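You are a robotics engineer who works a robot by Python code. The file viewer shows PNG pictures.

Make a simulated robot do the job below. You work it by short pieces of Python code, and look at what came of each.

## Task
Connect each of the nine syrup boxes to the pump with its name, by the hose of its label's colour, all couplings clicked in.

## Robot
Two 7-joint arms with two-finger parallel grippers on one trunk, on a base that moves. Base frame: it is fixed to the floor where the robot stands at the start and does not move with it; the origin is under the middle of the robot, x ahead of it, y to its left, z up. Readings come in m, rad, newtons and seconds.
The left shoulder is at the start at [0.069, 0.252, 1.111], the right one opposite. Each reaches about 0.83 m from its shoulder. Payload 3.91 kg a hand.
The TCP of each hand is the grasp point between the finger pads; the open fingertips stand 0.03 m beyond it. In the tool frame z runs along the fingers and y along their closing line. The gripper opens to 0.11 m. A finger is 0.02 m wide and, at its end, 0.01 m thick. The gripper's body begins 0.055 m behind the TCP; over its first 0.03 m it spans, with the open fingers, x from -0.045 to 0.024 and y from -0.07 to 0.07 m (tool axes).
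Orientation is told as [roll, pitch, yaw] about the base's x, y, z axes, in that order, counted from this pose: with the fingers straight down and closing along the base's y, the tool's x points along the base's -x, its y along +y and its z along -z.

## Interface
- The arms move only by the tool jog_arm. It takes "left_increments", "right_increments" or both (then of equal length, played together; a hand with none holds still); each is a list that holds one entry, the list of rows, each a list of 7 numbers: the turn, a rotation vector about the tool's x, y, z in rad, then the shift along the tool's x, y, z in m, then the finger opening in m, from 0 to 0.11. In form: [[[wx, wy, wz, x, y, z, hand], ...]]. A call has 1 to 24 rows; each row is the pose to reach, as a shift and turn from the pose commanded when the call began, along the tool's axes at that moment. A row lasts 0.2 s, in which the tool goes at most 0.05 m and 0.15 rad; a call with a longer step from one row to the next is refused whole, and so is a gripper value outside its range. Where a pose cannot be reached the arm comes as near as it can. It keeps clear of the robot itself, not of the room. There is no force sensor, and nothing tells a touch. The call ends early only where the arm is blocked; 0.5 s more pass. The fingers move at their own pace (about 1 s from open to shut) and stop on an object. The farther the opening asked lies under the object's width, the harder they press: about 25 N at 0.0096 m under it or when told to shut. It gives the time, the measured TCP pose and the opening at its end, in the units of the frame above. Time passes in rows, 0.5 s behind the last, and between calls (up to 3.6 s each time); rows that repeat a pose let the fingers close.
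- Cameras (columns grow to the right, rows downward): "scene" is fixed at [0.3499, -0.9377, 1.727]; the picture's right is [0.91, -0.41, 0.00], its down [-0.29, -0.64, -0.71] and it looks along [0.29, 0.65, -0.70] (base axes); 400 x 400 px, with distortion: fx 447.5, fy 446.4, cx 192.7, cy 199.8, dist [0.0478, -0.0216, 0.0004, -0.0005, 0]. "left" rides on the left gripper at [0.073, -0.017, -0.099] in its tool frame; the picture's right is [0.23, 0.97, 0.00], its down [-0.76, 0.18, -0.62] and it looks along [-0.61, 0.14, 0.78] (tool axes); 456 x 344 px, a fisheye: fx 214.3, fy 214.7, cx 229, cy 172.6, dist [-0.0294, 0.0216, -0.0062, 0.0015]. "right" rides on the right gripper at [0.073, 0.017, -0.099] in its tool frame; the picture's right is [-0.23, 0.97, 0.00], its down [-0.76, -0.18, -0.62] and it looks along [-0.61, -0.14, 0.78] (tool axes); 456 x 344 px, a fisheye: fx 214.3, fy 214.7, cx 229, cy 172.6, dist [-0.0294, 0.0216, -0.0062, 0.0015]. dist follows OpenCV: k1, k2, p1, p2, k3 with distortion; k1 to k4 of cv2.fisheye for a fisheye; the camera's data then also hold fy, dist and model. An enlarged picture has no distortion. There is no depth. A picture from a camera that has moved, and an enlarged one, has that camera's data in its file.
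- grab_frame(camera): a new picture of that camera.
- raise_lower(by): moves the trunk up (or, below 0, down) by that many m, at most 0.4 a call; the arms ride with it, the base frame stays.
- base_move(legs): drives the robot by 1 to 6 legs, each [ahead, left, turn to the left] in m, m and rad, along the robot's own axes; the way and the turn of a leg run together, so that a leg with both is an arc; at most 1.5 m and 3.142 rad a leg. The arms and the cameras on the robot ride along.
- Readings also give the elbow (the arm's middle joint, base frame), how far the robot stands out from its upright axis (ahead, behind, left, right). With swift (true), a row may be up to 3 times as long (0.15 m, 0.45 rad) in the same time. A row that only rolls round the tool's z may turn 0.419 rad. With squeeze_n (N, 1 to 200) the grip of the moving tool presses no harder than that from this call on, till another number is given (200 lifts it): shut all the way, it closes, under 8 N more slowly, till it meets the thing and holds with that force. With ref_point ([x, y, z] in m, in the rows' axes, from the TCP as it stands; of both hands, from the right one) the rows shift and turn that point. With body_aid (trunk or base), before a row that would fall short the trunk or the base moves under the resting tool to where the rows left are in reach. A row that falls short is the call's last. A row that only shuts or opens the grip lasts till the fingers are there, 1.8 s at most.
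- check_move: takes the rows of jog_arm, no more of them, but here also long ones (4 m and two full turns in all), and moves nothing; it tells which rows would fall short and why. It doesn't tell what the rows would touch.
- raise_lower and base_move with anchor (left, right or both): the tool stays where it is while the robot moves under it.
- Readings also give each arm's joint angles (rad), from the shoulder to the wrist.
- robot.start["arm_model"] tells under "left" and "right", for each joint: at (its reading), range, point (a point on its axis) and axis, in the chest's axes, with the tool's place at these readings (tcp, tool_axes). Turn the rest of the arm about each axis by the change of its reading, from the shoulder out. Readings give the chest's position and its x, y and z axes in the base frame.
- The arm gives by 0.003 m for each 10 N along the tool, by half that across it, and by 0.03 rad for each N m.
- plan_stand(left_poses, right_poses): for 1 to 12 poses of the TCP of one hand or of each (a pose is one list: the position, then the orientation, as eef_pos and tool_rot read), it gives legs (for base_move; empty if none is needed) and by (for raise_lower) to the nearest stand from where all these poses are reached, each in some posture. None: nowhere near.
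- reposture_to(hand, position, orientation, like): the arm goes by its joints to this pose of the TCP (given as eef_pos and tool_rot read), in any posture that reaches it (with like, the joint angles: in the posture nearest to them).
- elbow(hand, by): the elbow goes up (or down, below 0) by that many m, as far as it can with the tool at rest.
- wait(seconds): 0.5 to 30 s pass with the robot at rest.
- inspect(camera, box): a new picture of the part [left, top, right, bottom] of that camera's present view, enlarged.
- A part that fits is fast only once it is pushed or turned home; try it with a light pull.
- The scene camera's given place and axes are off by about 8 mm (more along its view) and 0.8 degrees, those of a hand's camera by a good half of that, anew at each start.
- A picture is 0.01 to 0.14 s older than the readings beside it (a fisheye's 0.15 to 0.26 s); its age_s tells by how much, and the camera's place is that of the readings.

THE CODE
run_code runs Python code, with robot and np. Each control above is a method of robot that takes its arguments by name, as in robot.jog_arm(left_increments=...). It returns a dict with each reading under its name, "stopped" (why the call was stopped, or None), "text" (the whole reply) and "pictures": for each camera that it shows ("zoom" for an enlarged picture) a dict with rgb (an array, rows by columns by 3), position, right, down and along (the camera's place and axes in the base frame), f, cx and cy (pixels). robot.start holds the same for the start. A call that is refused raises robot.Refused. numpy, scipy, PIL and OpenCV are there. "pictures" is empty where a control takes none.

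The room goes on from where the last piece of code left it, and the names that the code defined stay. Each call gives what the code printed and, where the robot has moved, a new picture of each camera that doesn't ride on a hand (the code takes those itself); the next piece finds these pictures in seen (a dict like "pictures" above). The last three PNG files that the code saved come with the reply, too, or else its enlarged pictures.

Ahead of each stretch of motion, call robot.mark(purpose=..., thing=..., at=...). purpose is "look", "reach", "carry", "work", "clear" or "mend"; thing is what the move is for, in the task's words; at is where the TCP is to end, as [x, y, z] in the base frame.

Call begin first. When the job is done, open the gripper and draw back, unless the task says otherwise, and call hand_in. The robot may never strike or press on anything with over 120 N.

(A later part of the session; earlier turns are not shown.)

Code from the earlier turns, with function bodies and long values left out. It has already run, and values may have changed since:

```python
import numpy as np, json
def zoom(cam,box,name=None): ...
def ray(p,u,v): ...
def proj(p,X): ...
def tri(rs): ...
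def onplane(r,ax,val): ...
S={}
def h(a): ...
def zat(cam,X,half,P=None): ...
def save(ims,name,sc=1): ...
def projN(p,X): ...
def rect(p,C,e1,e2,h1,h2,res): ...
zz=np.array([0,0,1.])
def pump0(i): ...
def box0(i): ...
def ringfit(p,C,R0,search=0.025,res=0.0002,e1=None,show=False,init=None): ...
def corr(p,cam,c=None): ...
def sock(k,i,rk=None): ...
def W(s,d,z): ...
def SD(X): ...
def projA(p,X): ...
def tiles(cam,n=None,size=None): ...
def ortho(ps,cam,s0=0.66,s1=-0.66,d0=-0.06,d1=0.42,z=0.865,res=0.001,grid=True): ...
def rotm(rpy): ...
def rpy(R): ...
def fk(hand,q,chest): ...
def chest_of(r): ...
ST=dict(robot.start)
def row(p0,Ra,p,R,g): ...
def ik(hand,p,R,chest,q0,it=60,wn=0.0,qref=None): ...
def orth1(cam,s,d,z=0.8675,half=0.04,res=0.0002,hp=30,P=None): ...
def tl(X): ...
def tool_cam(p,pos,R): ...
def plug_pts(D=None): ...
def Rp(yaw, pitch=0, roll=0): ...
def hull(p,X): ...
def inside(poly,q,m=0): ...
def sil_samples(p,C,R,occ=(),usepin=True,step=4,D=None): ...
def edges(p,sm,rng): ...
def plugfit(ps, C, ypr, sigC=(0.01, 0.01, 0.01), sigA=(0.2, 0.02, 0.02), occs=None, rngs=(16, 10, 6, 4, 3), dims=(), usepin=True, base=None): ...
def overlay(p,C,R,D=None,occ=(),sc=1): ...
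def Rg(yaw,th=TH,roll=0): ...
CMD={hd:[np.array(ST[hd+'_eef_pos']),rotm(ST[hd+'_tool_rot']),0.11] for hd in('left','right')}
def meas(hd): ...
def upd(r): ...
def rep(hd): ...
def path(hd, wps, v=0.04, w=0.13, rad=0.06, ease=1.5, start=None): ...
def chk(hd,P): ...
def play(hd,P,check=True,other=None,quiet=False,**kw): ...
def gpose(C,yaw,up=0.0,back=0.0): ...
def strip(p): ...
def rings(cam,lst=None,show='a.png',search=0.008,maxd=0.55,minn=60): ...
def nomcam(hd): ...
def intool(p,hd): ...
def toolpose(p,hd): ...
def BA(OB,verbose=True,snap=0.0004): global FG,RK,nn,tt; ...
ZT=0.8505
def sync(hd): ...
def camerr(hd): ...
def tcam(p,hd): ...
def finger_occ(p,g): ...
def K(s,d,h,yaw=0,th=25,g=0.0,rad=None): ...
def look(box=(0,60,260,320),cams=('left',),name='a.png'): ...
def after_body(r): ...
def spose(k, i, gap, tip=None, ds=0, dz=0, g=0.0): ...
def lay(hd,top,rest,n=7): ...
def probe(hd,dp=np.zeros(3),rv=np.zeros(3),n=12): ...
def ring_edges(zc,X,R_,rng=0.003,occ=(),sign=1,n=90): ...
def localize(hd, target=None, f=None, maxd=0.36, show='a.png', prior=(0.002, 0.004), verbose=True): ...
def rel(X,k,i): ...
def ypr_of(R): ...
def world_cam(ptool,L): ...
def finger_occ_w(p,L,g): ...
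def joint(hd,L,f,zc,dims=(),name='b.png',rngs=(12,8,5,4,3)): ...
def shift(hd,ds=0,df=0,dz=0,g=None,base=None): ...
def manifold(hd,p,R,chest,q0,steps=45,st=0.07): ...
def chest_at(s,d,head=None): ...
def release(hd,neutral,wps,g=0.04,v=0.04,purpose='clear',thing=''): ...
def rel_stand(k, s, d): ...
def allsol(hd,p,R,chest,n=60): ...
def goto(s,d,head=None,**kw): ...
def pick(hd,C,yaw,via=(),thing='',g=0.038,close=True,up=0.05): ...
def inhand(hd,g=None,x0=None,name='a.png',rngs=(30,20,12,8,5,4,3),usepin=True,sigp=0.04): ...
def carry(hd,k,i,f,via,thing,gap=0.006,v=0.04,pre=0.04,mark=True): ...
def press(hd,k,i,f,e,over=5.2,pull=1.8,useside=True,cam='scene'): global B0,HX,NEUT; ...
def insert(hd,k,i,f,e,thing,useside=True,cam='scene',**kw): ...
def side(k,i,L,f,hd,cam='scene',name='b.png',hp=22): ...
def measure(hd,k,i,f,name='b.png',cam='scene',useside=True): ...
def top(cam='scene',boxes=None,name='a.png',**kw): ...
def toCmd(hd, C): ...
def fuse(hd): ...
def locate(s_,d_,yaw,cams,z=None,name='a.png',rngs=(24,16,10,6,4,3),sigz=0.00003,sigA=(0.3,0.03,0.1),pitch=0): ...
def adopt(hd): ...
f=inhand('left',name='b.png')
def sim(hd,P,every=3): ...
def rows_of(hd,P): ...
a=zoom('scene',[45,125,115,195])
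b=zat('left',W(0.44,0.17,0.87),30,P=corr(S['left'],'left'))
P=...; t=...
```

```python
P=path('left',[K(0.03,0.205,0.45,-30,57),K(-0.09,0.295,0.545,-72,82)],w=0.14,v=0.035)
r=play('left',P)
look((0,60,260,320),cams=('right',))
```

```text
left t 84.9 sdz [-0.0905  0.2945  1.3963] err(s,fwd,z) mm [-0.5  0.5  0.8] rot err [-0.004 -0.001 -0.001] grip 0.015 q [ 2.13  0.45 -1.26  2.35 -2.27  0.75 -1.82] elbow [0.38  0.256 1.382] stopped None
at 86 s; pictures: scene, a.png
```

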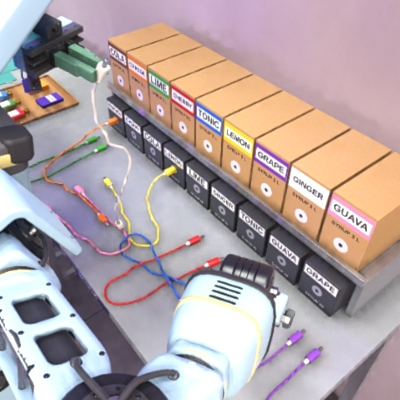

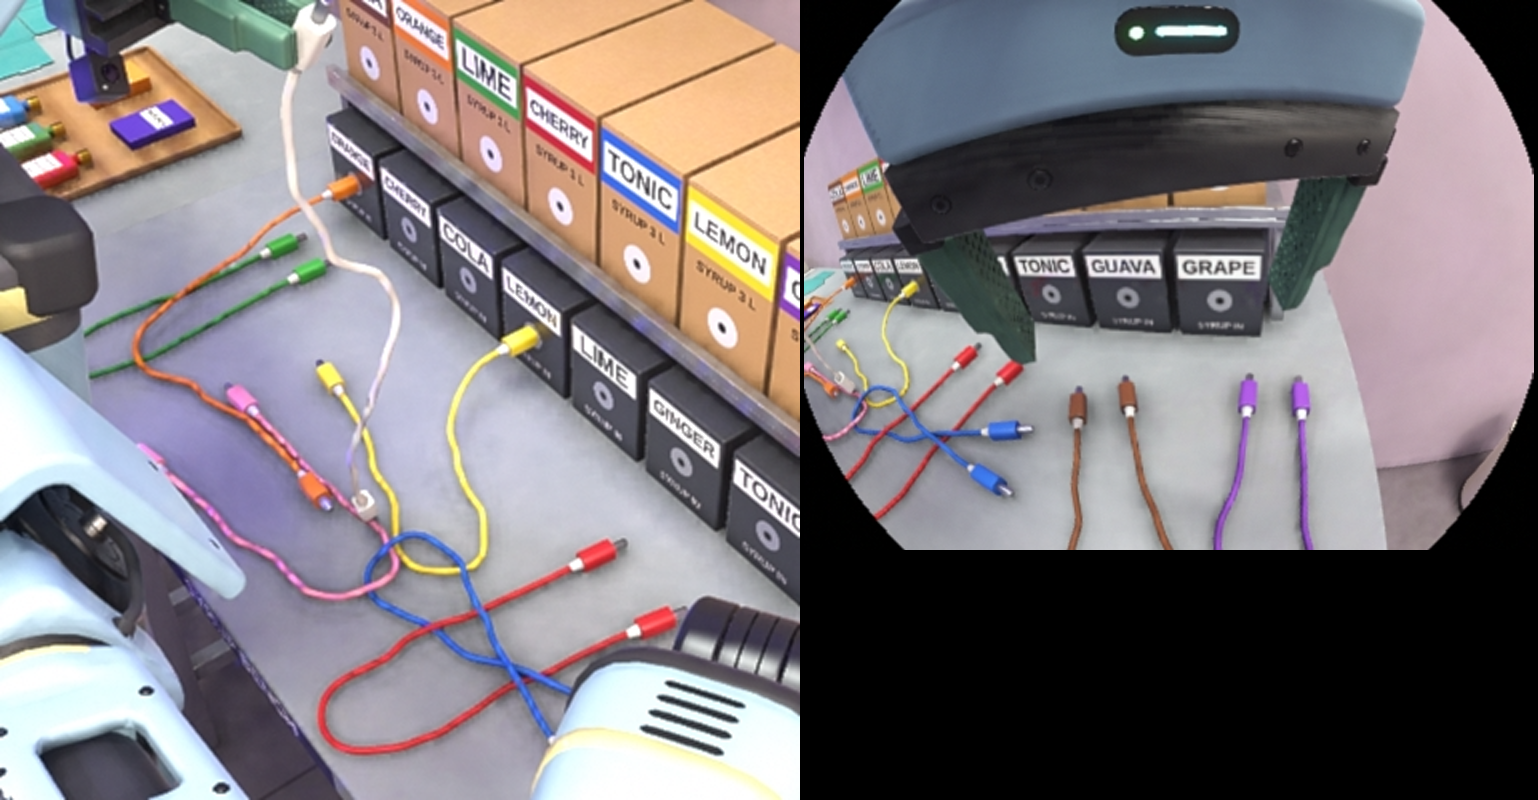

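```python
a=zoom('scene',[85,190,151,256]);S['right']=robot.grab_frame(camera='right')['pictures']['right'];b=zat('right',W(0.045,0.23,0.87),22,P=corr(S['right'],'right'))
save([a,b['rgb'][::-1,::-1]],'a.png',1.6)
for k in [(0.0,0.29,0.585,-80,88),(-0.02,0.29,0.585,-80,88),(-0.04,0.295,0.585,-80,88),(0.02,0.285,0.585,-90,90)]:
    P=path('left',[K(*k)],w=0.14);t=chk('left',P)
    q=np.array(ST['left_joint angles'])
    for p,R,g in P: q,e_,PP=ik('left',p,R,chest_of(ST),q)
    print(k,len(P),t[:130],q.round(2),SD(PP[5]).round(2))
```

```text
(0.0, 0.29, 0.585, -80, 88) 4 every row is in reach [ 2.21  0.84 -1.31  2.37 -1.78  0.31 -2.27] [0.19 0.32 1.44]
(-0.02, 0.29, 0.585, -80, 88) 4 every row is in reach [ 2.18  0.76 -1.28  2.35 -1.92  0.36 -2.15] [0.17 0.32 1.44]
(-0.04, 0.295, 0.585, -80, 88) 4 every row is in reach [ 2.15  0.68 -1.25  2.34 -2.03  0.43 -2.05] [0.15 0.33 1.44]
(0.02, 0.285, 0.585, -90, 90) 5 every row is in reach [ 1.77  0.78 -0.91  2.3  -1.23  0.48 -2.97] [0.21 0.29 1.44]
at 86 s; pictures: scene, a.png
```

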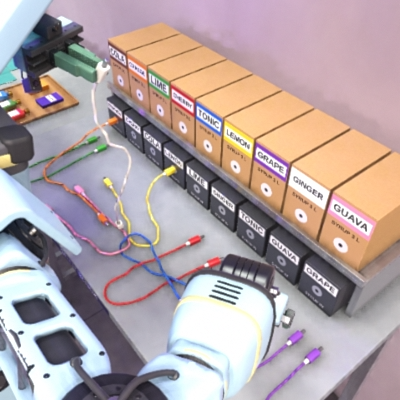

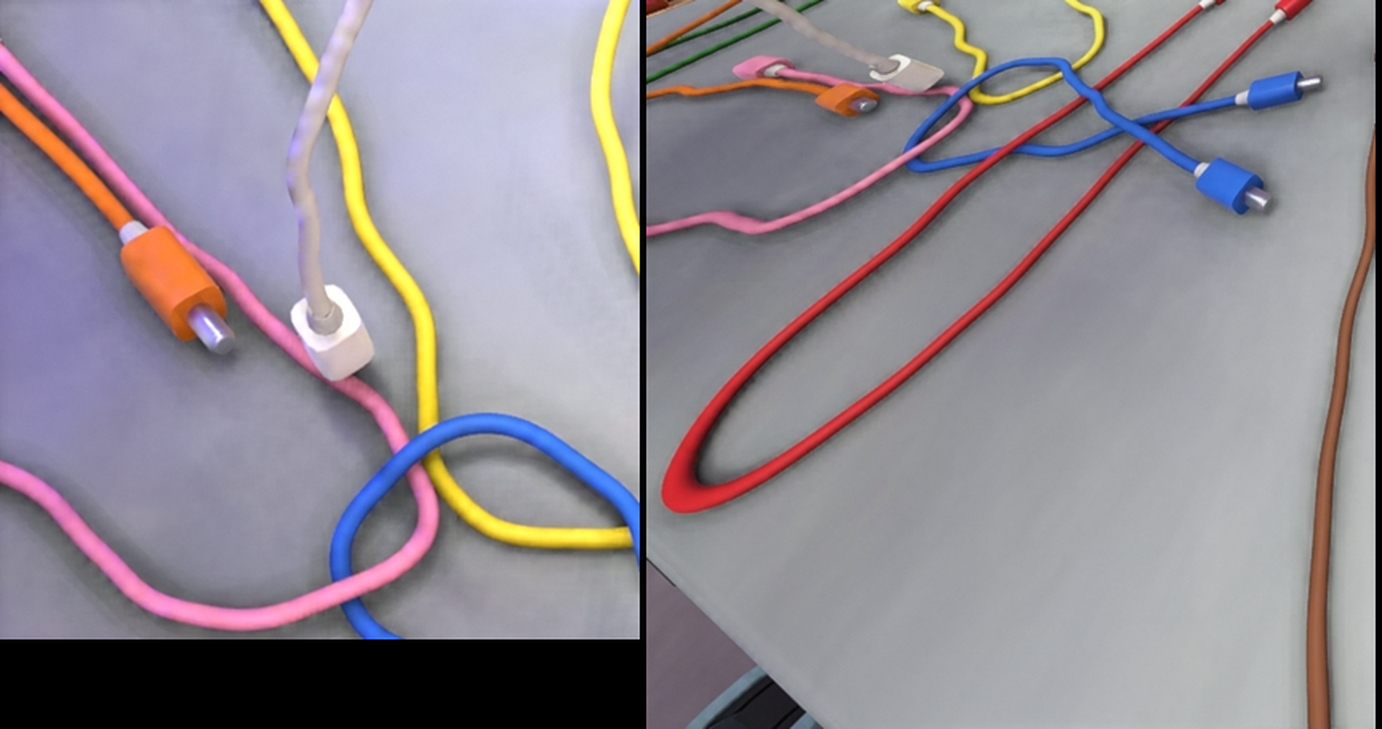

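```python
ac=corr(a,'scene');bc=corr(b,'right')
for nm,u1,u2 in [('rear',(324,318),(884,68)),('centre',(333,335),(908,72)),('hose bend',(298,175),(845,50))]:
    X,e_=tri([ray(ac,u1[0]/1.6,u1[1]/1.6),ray(bc,455-(u2[0]-646)/1.6,455-u2[1]/1.6)]);print(nm,SD(X)-[0,0,ZT],np.round(e_,4))
look((40,60,200,260),cams=('left',))
```

```text
rear [0.0285 0.2332 0.0421] [0. 0.]
centre [0.0347 0.2277 0.0274] [0.0009 0.0009]
hose bend [0.0626 0.2252 0.0563] [0.0077 0.0077]
at 86 s; pictures: a.png
```

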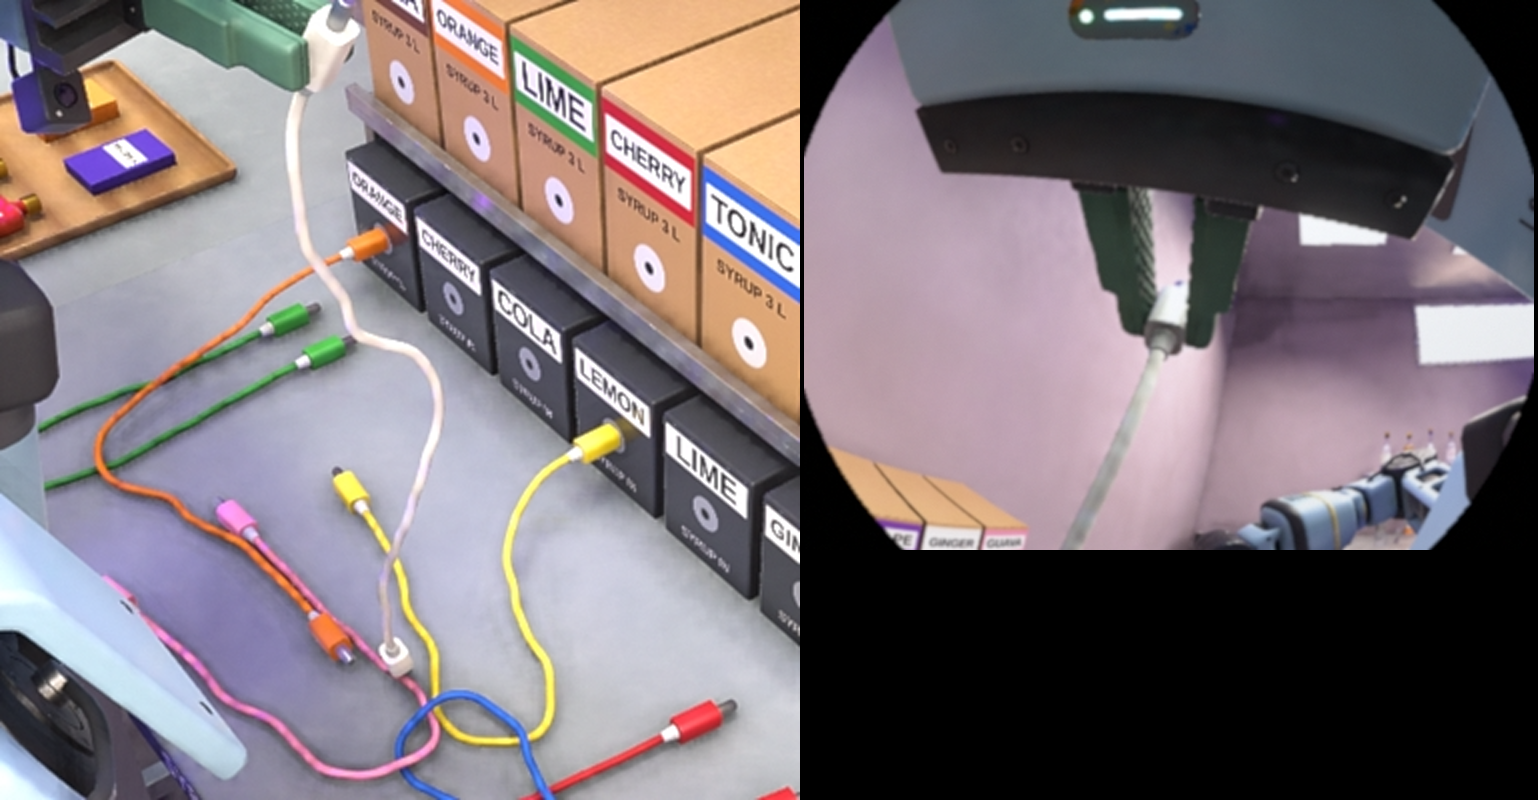

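```python
P=path('left',[K(-0.06,0.295,0.585,-76,86,rad=0.02),K(0.0,0.29,0.597,-80,88)],v=0.022,w=0.1);print(len(P))
r=play('left',P)
look((40,60,200,260),cams=('right',))
```

```text
7
left t 87.6 sdz [-0.0014  0.2897  1.4483] err(s,fwd,z) mm [-1.4  0.3  0.8] rot err [-0.001 -0.004  0.   ] grip 0.015 q [ 2.26  0.83 -1.31  2.35 -1.71  0.31 -2.3 ] elbow [0.486 0.328 1.382] stopped None
at 89 s; pictures: scene, a.png
```

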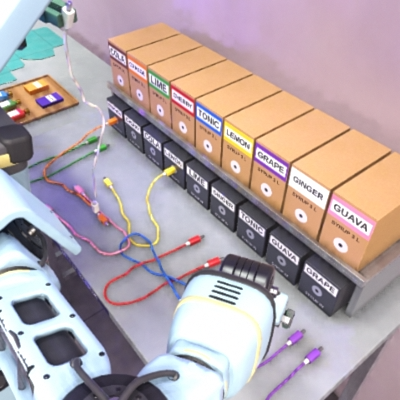

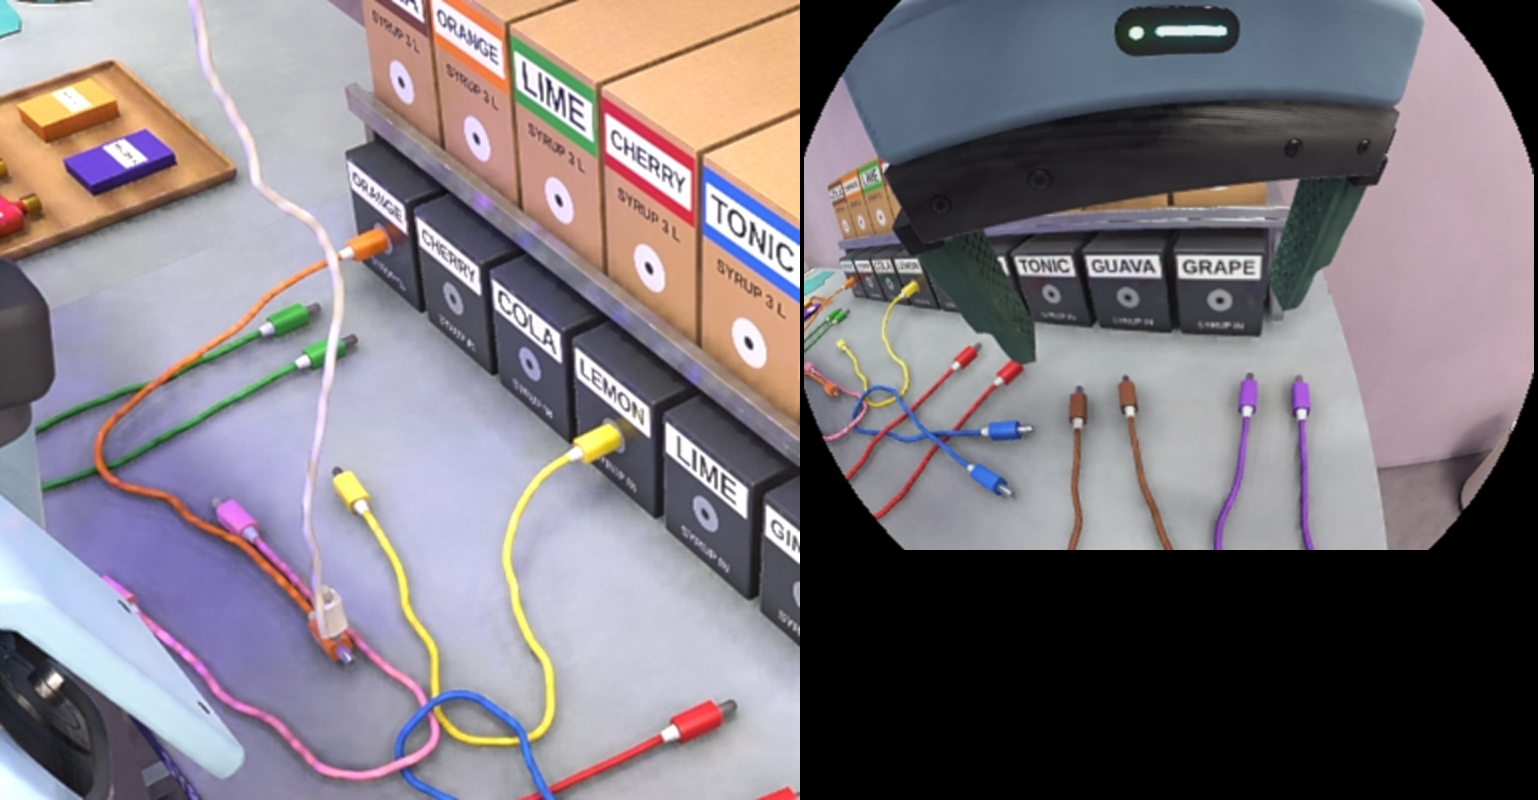

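```python
via=[K(-0.015,0.295,0.545,-76,84,rad=0.02),K(-0.10,0.285,0.45,-60,68),K(-0.165,0.26,0.32,-38,48),K(-0.15,0.18,0.17,-14,31)]
r=carry('left','p',5,f,via,'white hose coupling to the GINGER pump',mark=False)
look((40,100,260,320),cams=('right',))
f,L,e=measure('left','p',5,f)
```

```text
19 rows
left t 97.9 sdz [-0.1056  0.0492  0.926 ] err(s,fwd,z) mm [ 0.  -0.6  1. ] rot err [ 0.     0.002 -0.001] grip 0.0149 q [ 1.62 -0.19 -1.95  1.15 -1.99  1.15 -1.61] elbow [0.167 0.22  1.205] stopped None
cam-derived err (s,fwd,z) [ 1.14 -0.53  0.52] [-0.0006  0.0014  0.0019]
in hand: centre(fwd,left,up) [ 13.38  -0.17 -25.65] ypr [0.3 0.2 2.5] tip [ 42.68  -0.   -25.56] med 0.32 n 111
hand-only tip rel [ 0.94 -7.2  -0.17] depth_eq -7.5 tool ypr [ 0.02 -0.15 -0.02] ex [-0.1 -0.5 -0.6  1.4 -1.4  1. ] [('p', 3, 64), ('p', 4, 90), ('p', 5, 29), ('p', 5, 11), ('p', 6, 90), ('p', 7, 90)]
joint: centre [ 13.07  -0.22 -25.42] ypr [ 0.3 -0.   2.2] tip [ 42.37  -0.06 -25.44] med 0.34 n 127 {}
joint tip rel [ 0.88 -7.51 -0.05] plug ypr [ 0.34 -0.18  2.17]
TIP REL [ 0.91  -7.355 -0.11 ]
at 101 s; pictures: scene, a.png, b.png
```

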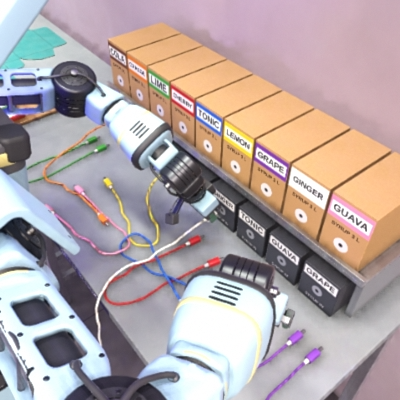

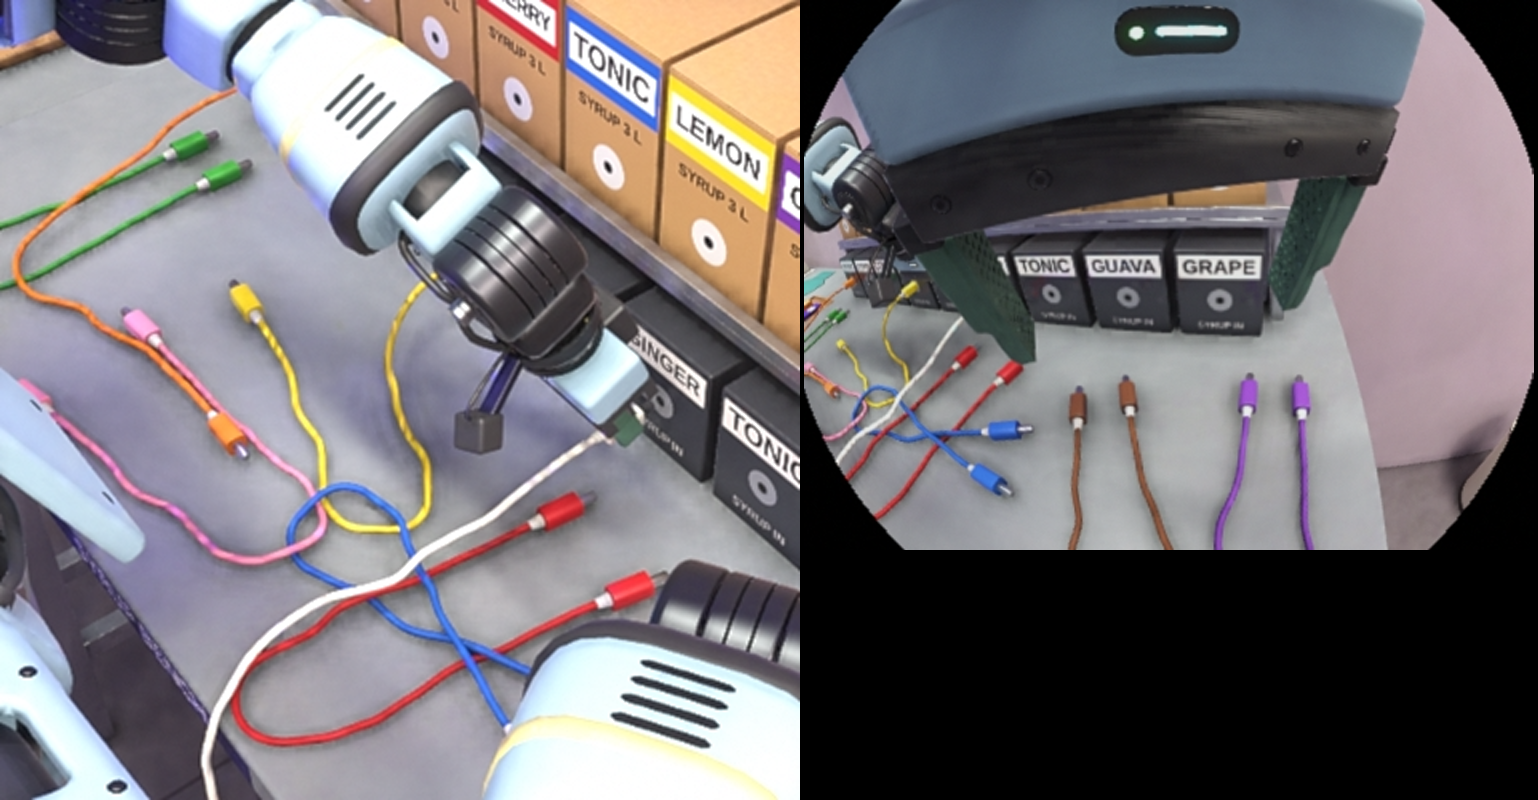

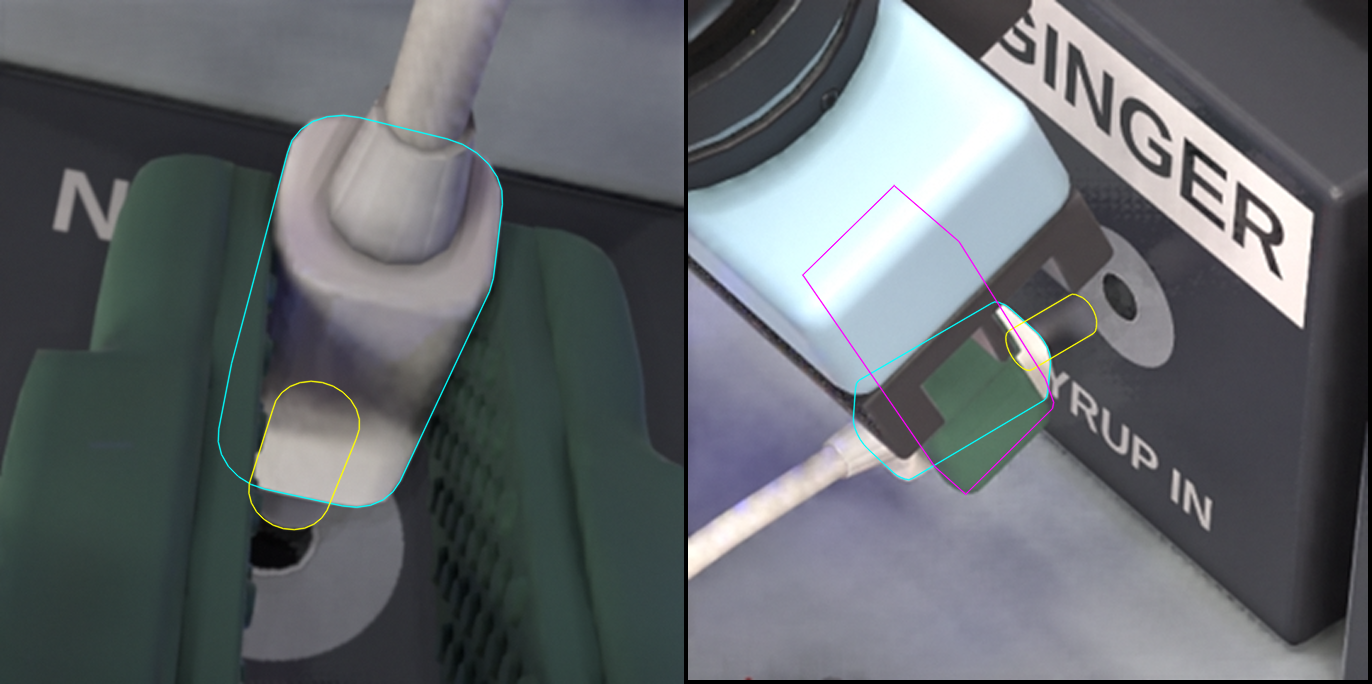

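```python
f,L,e=insert('left','p',5,f,e,'white coupling into the GINGER pump')
a=zoom('scene',[50,270,180,400]);save([a],'c.png',1.6)
```

```text
in hand: centre(fwd,left,up) [ 13.94  -0.02 -26.05] ypr [0.1 1.6 1.7] tip [ 43.23   0.01 -25.22] med 0.30 n 111
hand-only tip rel [-0.02  7.16  0.21] depth_eq 7.6 tool ypr [-0.03 -0.17  0.04] ex [ 1.   0.9 -0.4 -0.6  1.2 -1.1] [('p', 3, 64), ('p', 4, 90), ('p', 5, 17), ('p', 6, 90), ('p', 7, 90)]
TIP REL [-0.02  7.16  0.21]
left t 105.1 sdz [-0.106   0.0282  0.9257] err(s,fwd,z) mm [0.5 1.6 0.6] rot err [ 0.001 -0.    -0.001] grip 0.0149 q [ 1.61 -0.22 -1.94  1.04 -1.97  1.12 -1.69] elbow [0.161 0.224 1.205] stopped None
in hand: centre(fwd,left,up) [ 14.05  -0.01 -26.12] ypr [0.1 1.7 1.2] tip [ 43.34   0.05 -25.26] med 0.27 n 111
hand-only tip rel [ 0.   15.53  0.14] depth_eq 15.8 tool ypr [-0.13 -0.   -0.03] ex [ 1.   1.3 -0.6  2.7 -3.   0.8] [('p', 3, 64), ('p', 4, 90), ('p', 5, 15), ('p', 6, 90), ('p', 7, 90), ('b', 3, 14)]
joint: centre [ 13.21  -0.14 -25.53] ypr [0.  1.  0.8] tip [ 42.51  -0.13 -25.03] med 0.30 n 123 {}
joint tip rel [-0.17 14.7   0.36] plug ypr [-0.1   0.98  0.77]
TIP REL [-0.085 15.115  0.25 ]
at 105 s; pictures: scene, b.png, c.png
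```

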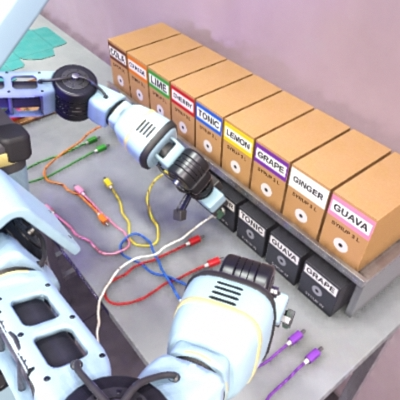

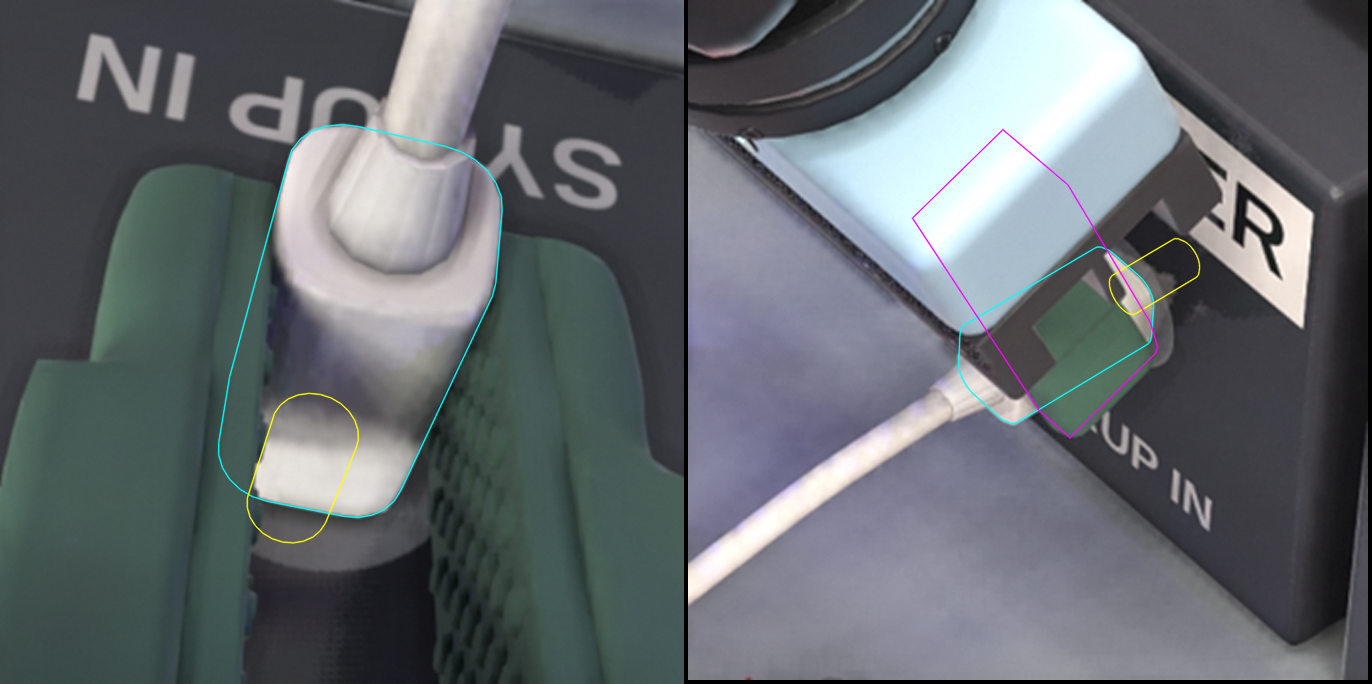

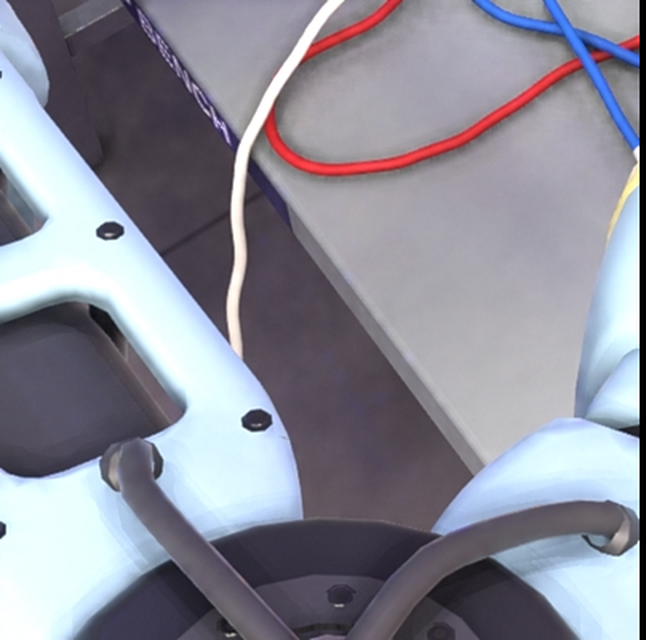

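```python
X=onplane(ray(corr(S['scene'],'scene'),107.5,182.5),2,ZT+0.008);print(SD(X))
b,=locate(*SD(X)[:2],85,['scene'])
pu,Ru=gpose(b['C'],b['ypr'][0],up=0.055,back=0.005)
r=release('left',NEUT,[K(-0.06,0.11,0.15,12,25,0.038),K(0.12,0.15,0.14,60,25,0.038),(pu,Ru,0.038)],g=0.038,thing='white coupling in the GINGER pump, on to the yellow hose')
a,=locate(*SD(b['C'])[:2],np.degrees(b['ypr'][0]),['left'],name='b.png')
```

```text
[0.2163 0.16   0.8585]
scene plug [0.2119 0.1603 0.8585] ypr [82.6 -0.6 -3.5] med 0.24 n 77
left t 109.0 sdz [0.1952 0.1603 0.9398] err(s,fwd,z) mm [-0.3  2.1  2. ] rot err [-0.001 -0.004 -0.   ] grip 0.0377 q [ 1.7   0.5  -1.97  1.92 -1.85  1.61 -0.22] elbow [0.396 0.233 1.233] stopped None
left plug [0.2134 0.1592 0.8585] ypr [83.   0.4  0.6] med 0.19 n 121
at 109 s; pictures: scene, a.png, b.png
```

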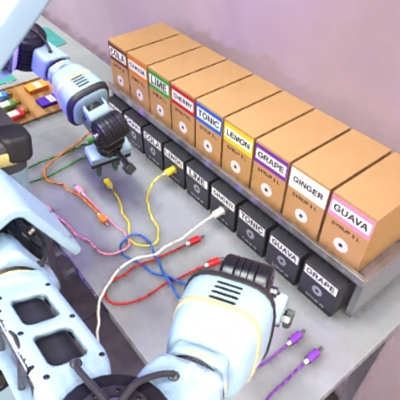

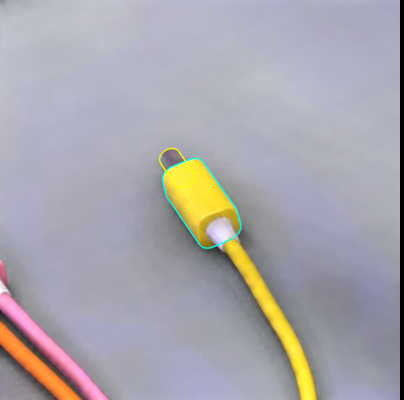

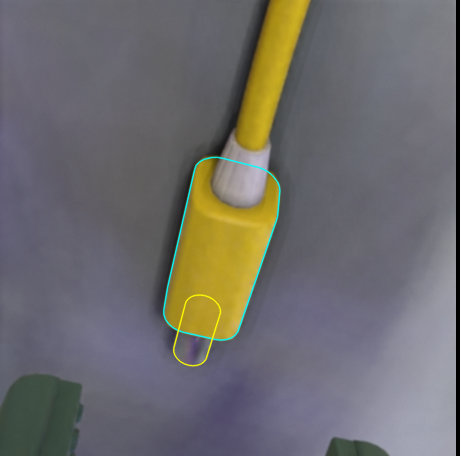

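```python
def grasp(hd,a,thing,g=0.038,name=None,dz=0.0):
    adopt(hd);p,R=gpose(a['C']+dz*zz,a['ypr'][0]);pu,_=gpose(a['C'],a['ypr'][0],up=0.025,back=0.002)
    far=np.linalg.norm((CMD[hd][0]-p)[:2])>0.012
    P=path(hd,([(pu,R,g,0.015)] if far else [])+[(p,R,g)],v=0.025,ease=1.5)+[(p,R,g),(p,R,0.0)]
    robot.mark(purpose='reach',thing=thing,at=list(map(float,p)))
    r=play(hd,P);S[hd]=robot.grab_frame(camera=hd)['pictures'][hd]
    f=inhand(hd,name=name);assert 0.0135<ST[hd+'_grip_width']<0.018
    return f
f=grasp('left',a,'free yellow coupling',name='c.png')
r=carry('left','b',5,f,[K(0.19,0.155,0.15,75),K(0.07,0.115,0.29,35),K(-0.07,0.085,0.25,5)],'yellow hose coupling to the LEMON box')
look((40,60,260,280),cams=('right',))
f,L,e=measure('left','b',5,f)
```

```text
left t 110.8 sdz [0.2016 0.1613 0.8847] err(s,fwd,z) mm [-0.3 -0.7  1.9] rot err [0.001 0.001 0.003] grip 0.0151 q [ 1.61  0.48 -2.02  1.83 -1.94  1.54 -0.22] elbow [0.388 0.235 1.199] stopped None
in hand: centre(fwd,left,up) [ 10.19  -0.09 -25.08] ypr [ 0.3 -0.   0.2] tip [ 39.49   0.05 -25.08] med 0.32 n 120
17 rows
left t 114.7 sdz [-0.1057  0.0125  1.0556] err(s,fwd,z) mm [ 0.3 -1.9  1. ] rot err [ 0.004 -0.003  0.002] grip 0.0151 q [ 1.81 -0.18 -1.77  1.1  -1.84  1.3  -1.79] elbow [0.173 0.217 1.267] stopped None
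cam-derived err (s,fwd,z) [-0.62 -0.2  -1.02] [ 0.0033 -0.0028  0.0036]
in hand: centre(fwd,left,up) [ 10.63  -0.13 -25.5 ] ypr [ 0.2  0.4 -0. ] tip [ 39.93  -0.04 -25.27] med 0.45 n 119
hand-only tip rel [ 0.31 -6.56 -0.79] depth_eq -8.1 tool ypr [0.16 0.22 0.14] ex [ 1.1 -0.  -0.8 -0.1 -0.8  0.2] [('p', 3, 66), ('p', 4, 90), ('p', 5, 70), ('p', 6, 90), ('p', 7, 90), ('b', 3, 90), ('b', 4, 90), ('b', 5, 17), ('b', 5, 14), ('b', 6, 90), ('b', 7, 90)]
joint: centre [  9.81  -0.22 -24.89] ypr [ 0.4 -0.1 -0.2] tip [ 39.11  -0.04 -24.96] med 0.46 n 124 {}
joint tip rel [ 0.31 -7.39 -0.48] plug ypr [ 0.52  0.08 -0.03]
TIP REL [ 0.31  -6.975 -0.635]
at 115 s; pictures: scene, c.png, a.png, b.png
```

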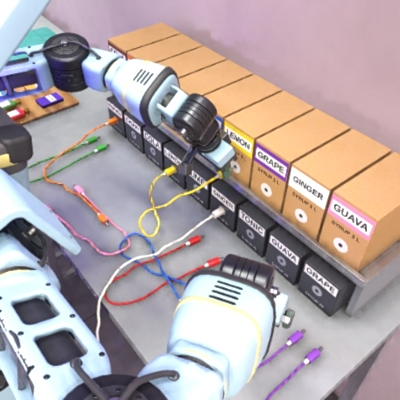

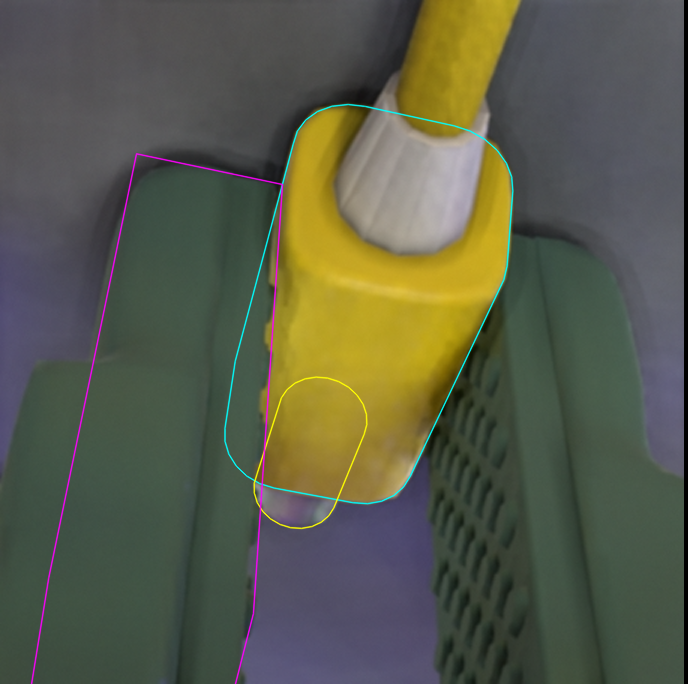

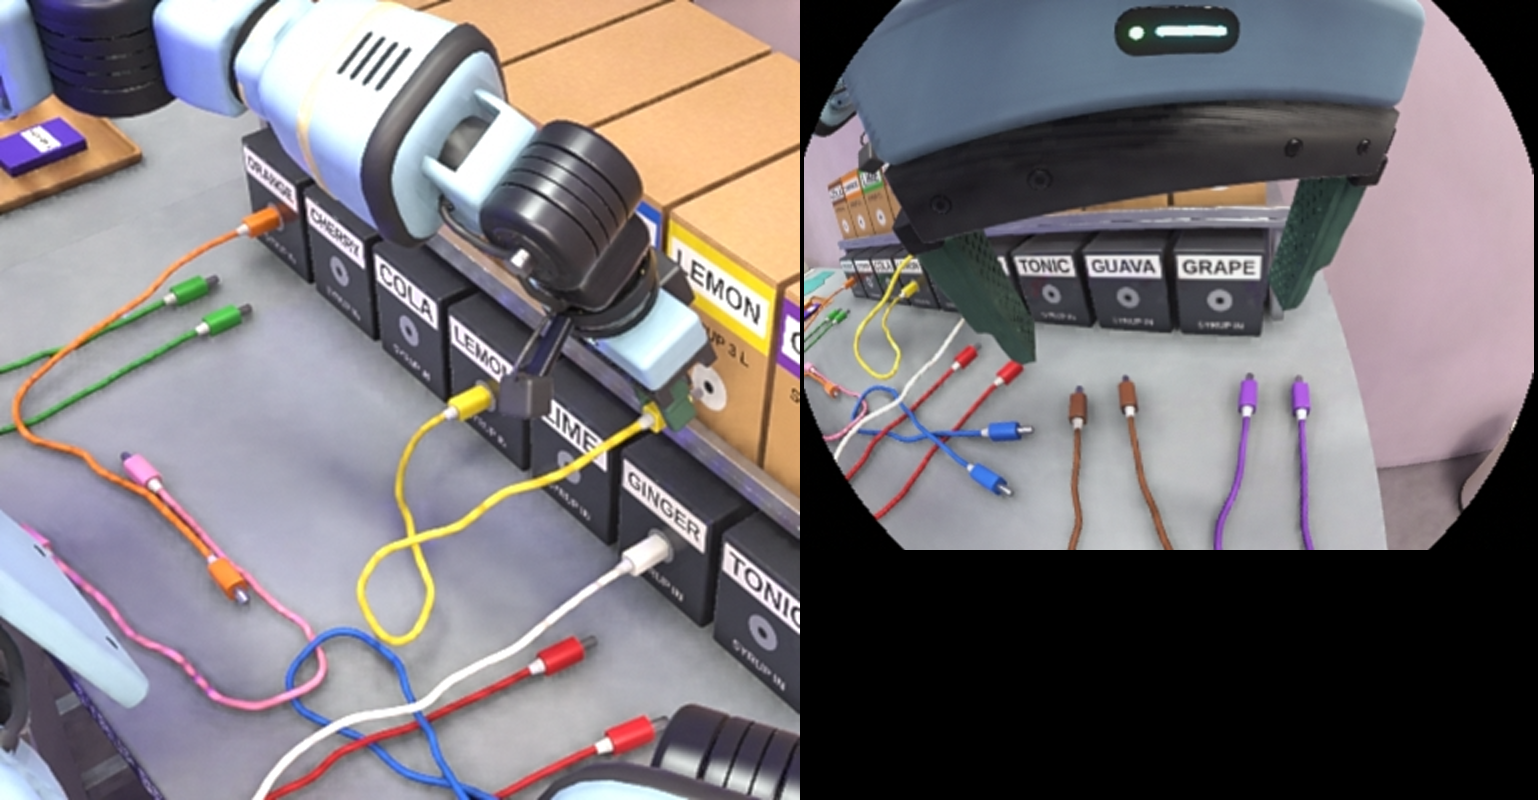

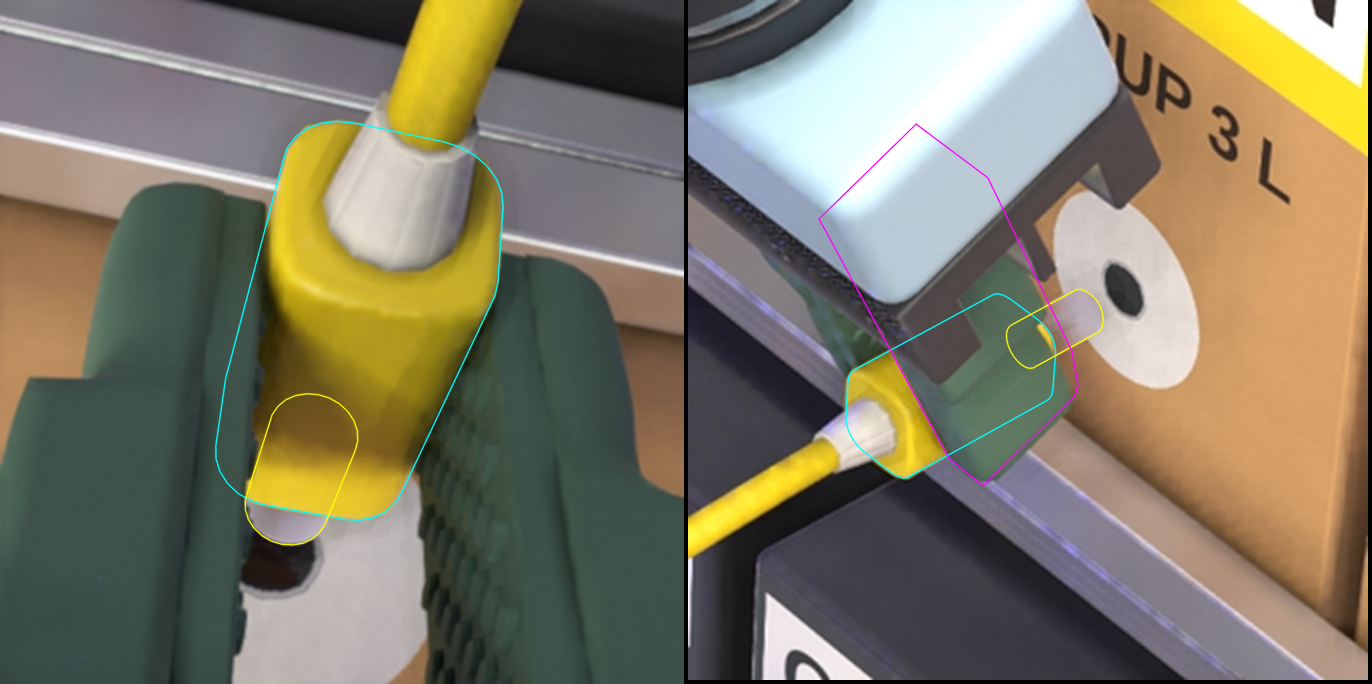

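```python
FWD=0.0125
f,L,e=insert('left','b',5,f,e,'yellow coupling into the LEMON box')
```

```text
in hand: centre(fwd,left,up) [ 10.4  -0.2 -25.3] ypr [-0.   0.2  0.1] tip [ 39.7   -0.22 -25.18] med 0.52 n 118
hand-only tip rel [-0.03  4.2  -0.22] depth_eq 3.8 tool ypr [0.16 0.15 0.04] ex [ 1.1 -0.5 -0.6 -1.5 -0.4 -1.3] [('p', 4, 90), ('p', 5, 70), ('p', 6, 90), ('b', 3, 90), ('b', 4, 90), ('b', 5, 14), ('b', 6, 90), ('b', 7, 90)]
TIP REL [-0.03  4.2  -0.22]
left t 118.2 sdz [-0.1068 -0.0109  1.0543] err(s,fwd,z) mm [-0.6  0.1 -1.4] rot err [ 0.001 -0.003  0.   ] grip 0.015 q [ 1.79 -0.21 -1.76  0.98 -1.83  1.28 -1.88] elbow [0.161 0.215 1.264] stopped None
in hand: centre(fwd,left,up) [ 10.78  -0.07 -25.66] ypr [-0.1  1.3 -0.6] tip [ 40.07  -0.15 -25.01] med 0.28 n 118
hand-only tip rel [ 0.11 15.7  -0.02] depth_eq 15.7 tool ypr [-0.04  0.13  0.02] ex [ 1.1 -0.3  0.4  0.9  1.5  1. ] [('p', 4, 90), ('p', 5, 71), ('p', 6, 90), ('b', 3, 90), ('b', 4, 90), ('b', 5, 12), ('b', 6, 90), ('b', 7, 90)]
joint: centre [  9.87  -0.23 -24.97] ypr [-0.2  0.3 -0.8] tip [ 39.17  -0.36 -24.82] med 0.25 n 121 {}
joint tip rel [-0.1  14.8   0.16] plug ypr [-0.28  0.43 -0.77]
TIP REL [ 0.005 15.25   0.07 ]
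at 118 s; pictures: scene, b.png
```

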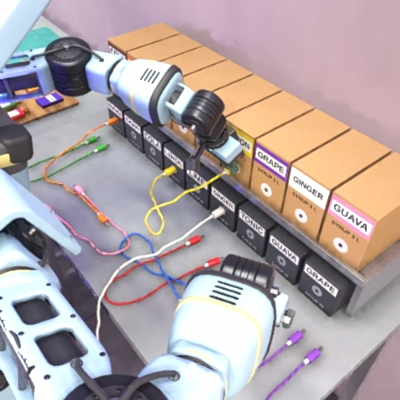

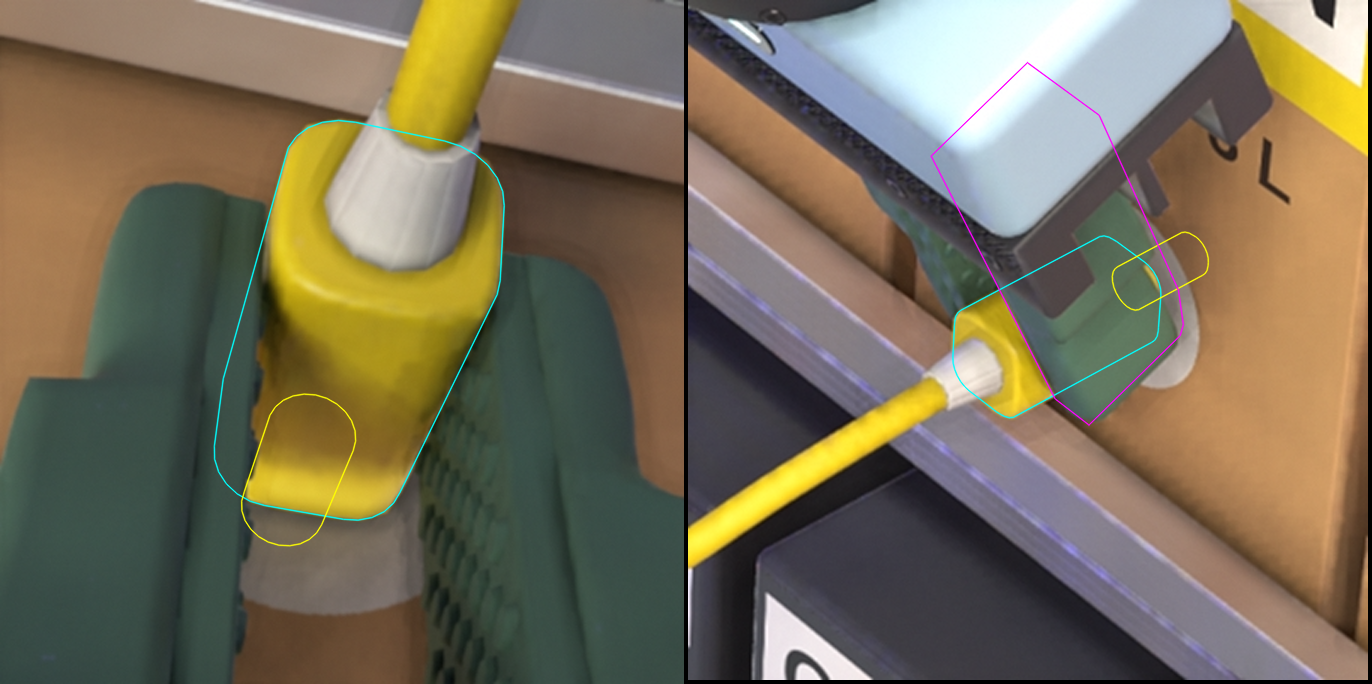

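```python
r=release('left',NEUT,[K(-0.04,0.18,0.27,0,25,0.038)],g=0.038,thing='yellow coupling in the LEMON box')
robot.mark(purpose='reach',thing='red hose coupling',at=list(map(float,W(-0.16,0.18,ZT+0.27))))
r=goto(-0.12,0.55)
look((60,100,360,400),cams=('left',))
S['right']=robot.grab_frame(camera='right')['pictures']['right'];save([S['right']['rgb'][::-1,::-1]],'b.png',2)
```

```text
left t 120.9 sdz [-0.0389  0.1794  1.1197] err(s,fwd,z) mm [ 1.1  0.6 -0.8] rot err [ 0.003  0.002 -0.   ] grip 0.0378 q [ 2.    0.1  -1.67  1.94 -1.77  1.53 -1.28] elbow [0.262 0.212 1.334] stopped None
sync left [-134.4    1.7   -2.9] [0.0047 0.0006 0.0009]
sync right [-135.7   -0.3   -2.2] [0.0008 0.0033 0.0017]
{'stopped': None, 'robot x, y, heading': [0.2295, -0.3753, 0.245], 'chest position': [0.2261, -0.3818, 1.2542], 'chest axes': [[0.9572, 0.2369, -0.1663], [-0.2399, 0.9708, 0.002], [0.1619, 0.038, 0.9861]], 'trunk travel left (down, up)': [-0.504, 0.01]} base sd [-0.1214  0.5525  0.    ]
left t 122.5 sdz [-0.1734  0.1792  1.1197] err(s,fwd,z) mm [ 1.  -0.9  2.1] rot err [-0.001  0.002 -0.002] grip 0.0378 q [ 2.    0.1  -1.67  1.94 -1.78  1.53 -1.28] elbow [0.13  0.214 1.333] stopped None
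right t 122.5 sdz [-0.5589  0.2076  1.04  ] err(s,fwd,z) mm [-0.3  1.2  1.1] rot err [ 0.002 -0.004 -0.002] grip 0.1103 q [ 0.58  1.85 -0.72  2.23  1.57 -0.75  0.08] elbow [-0.704  0.544  1.327] stopped None
at 123 s; pictures: scene, a.png, b.png
```

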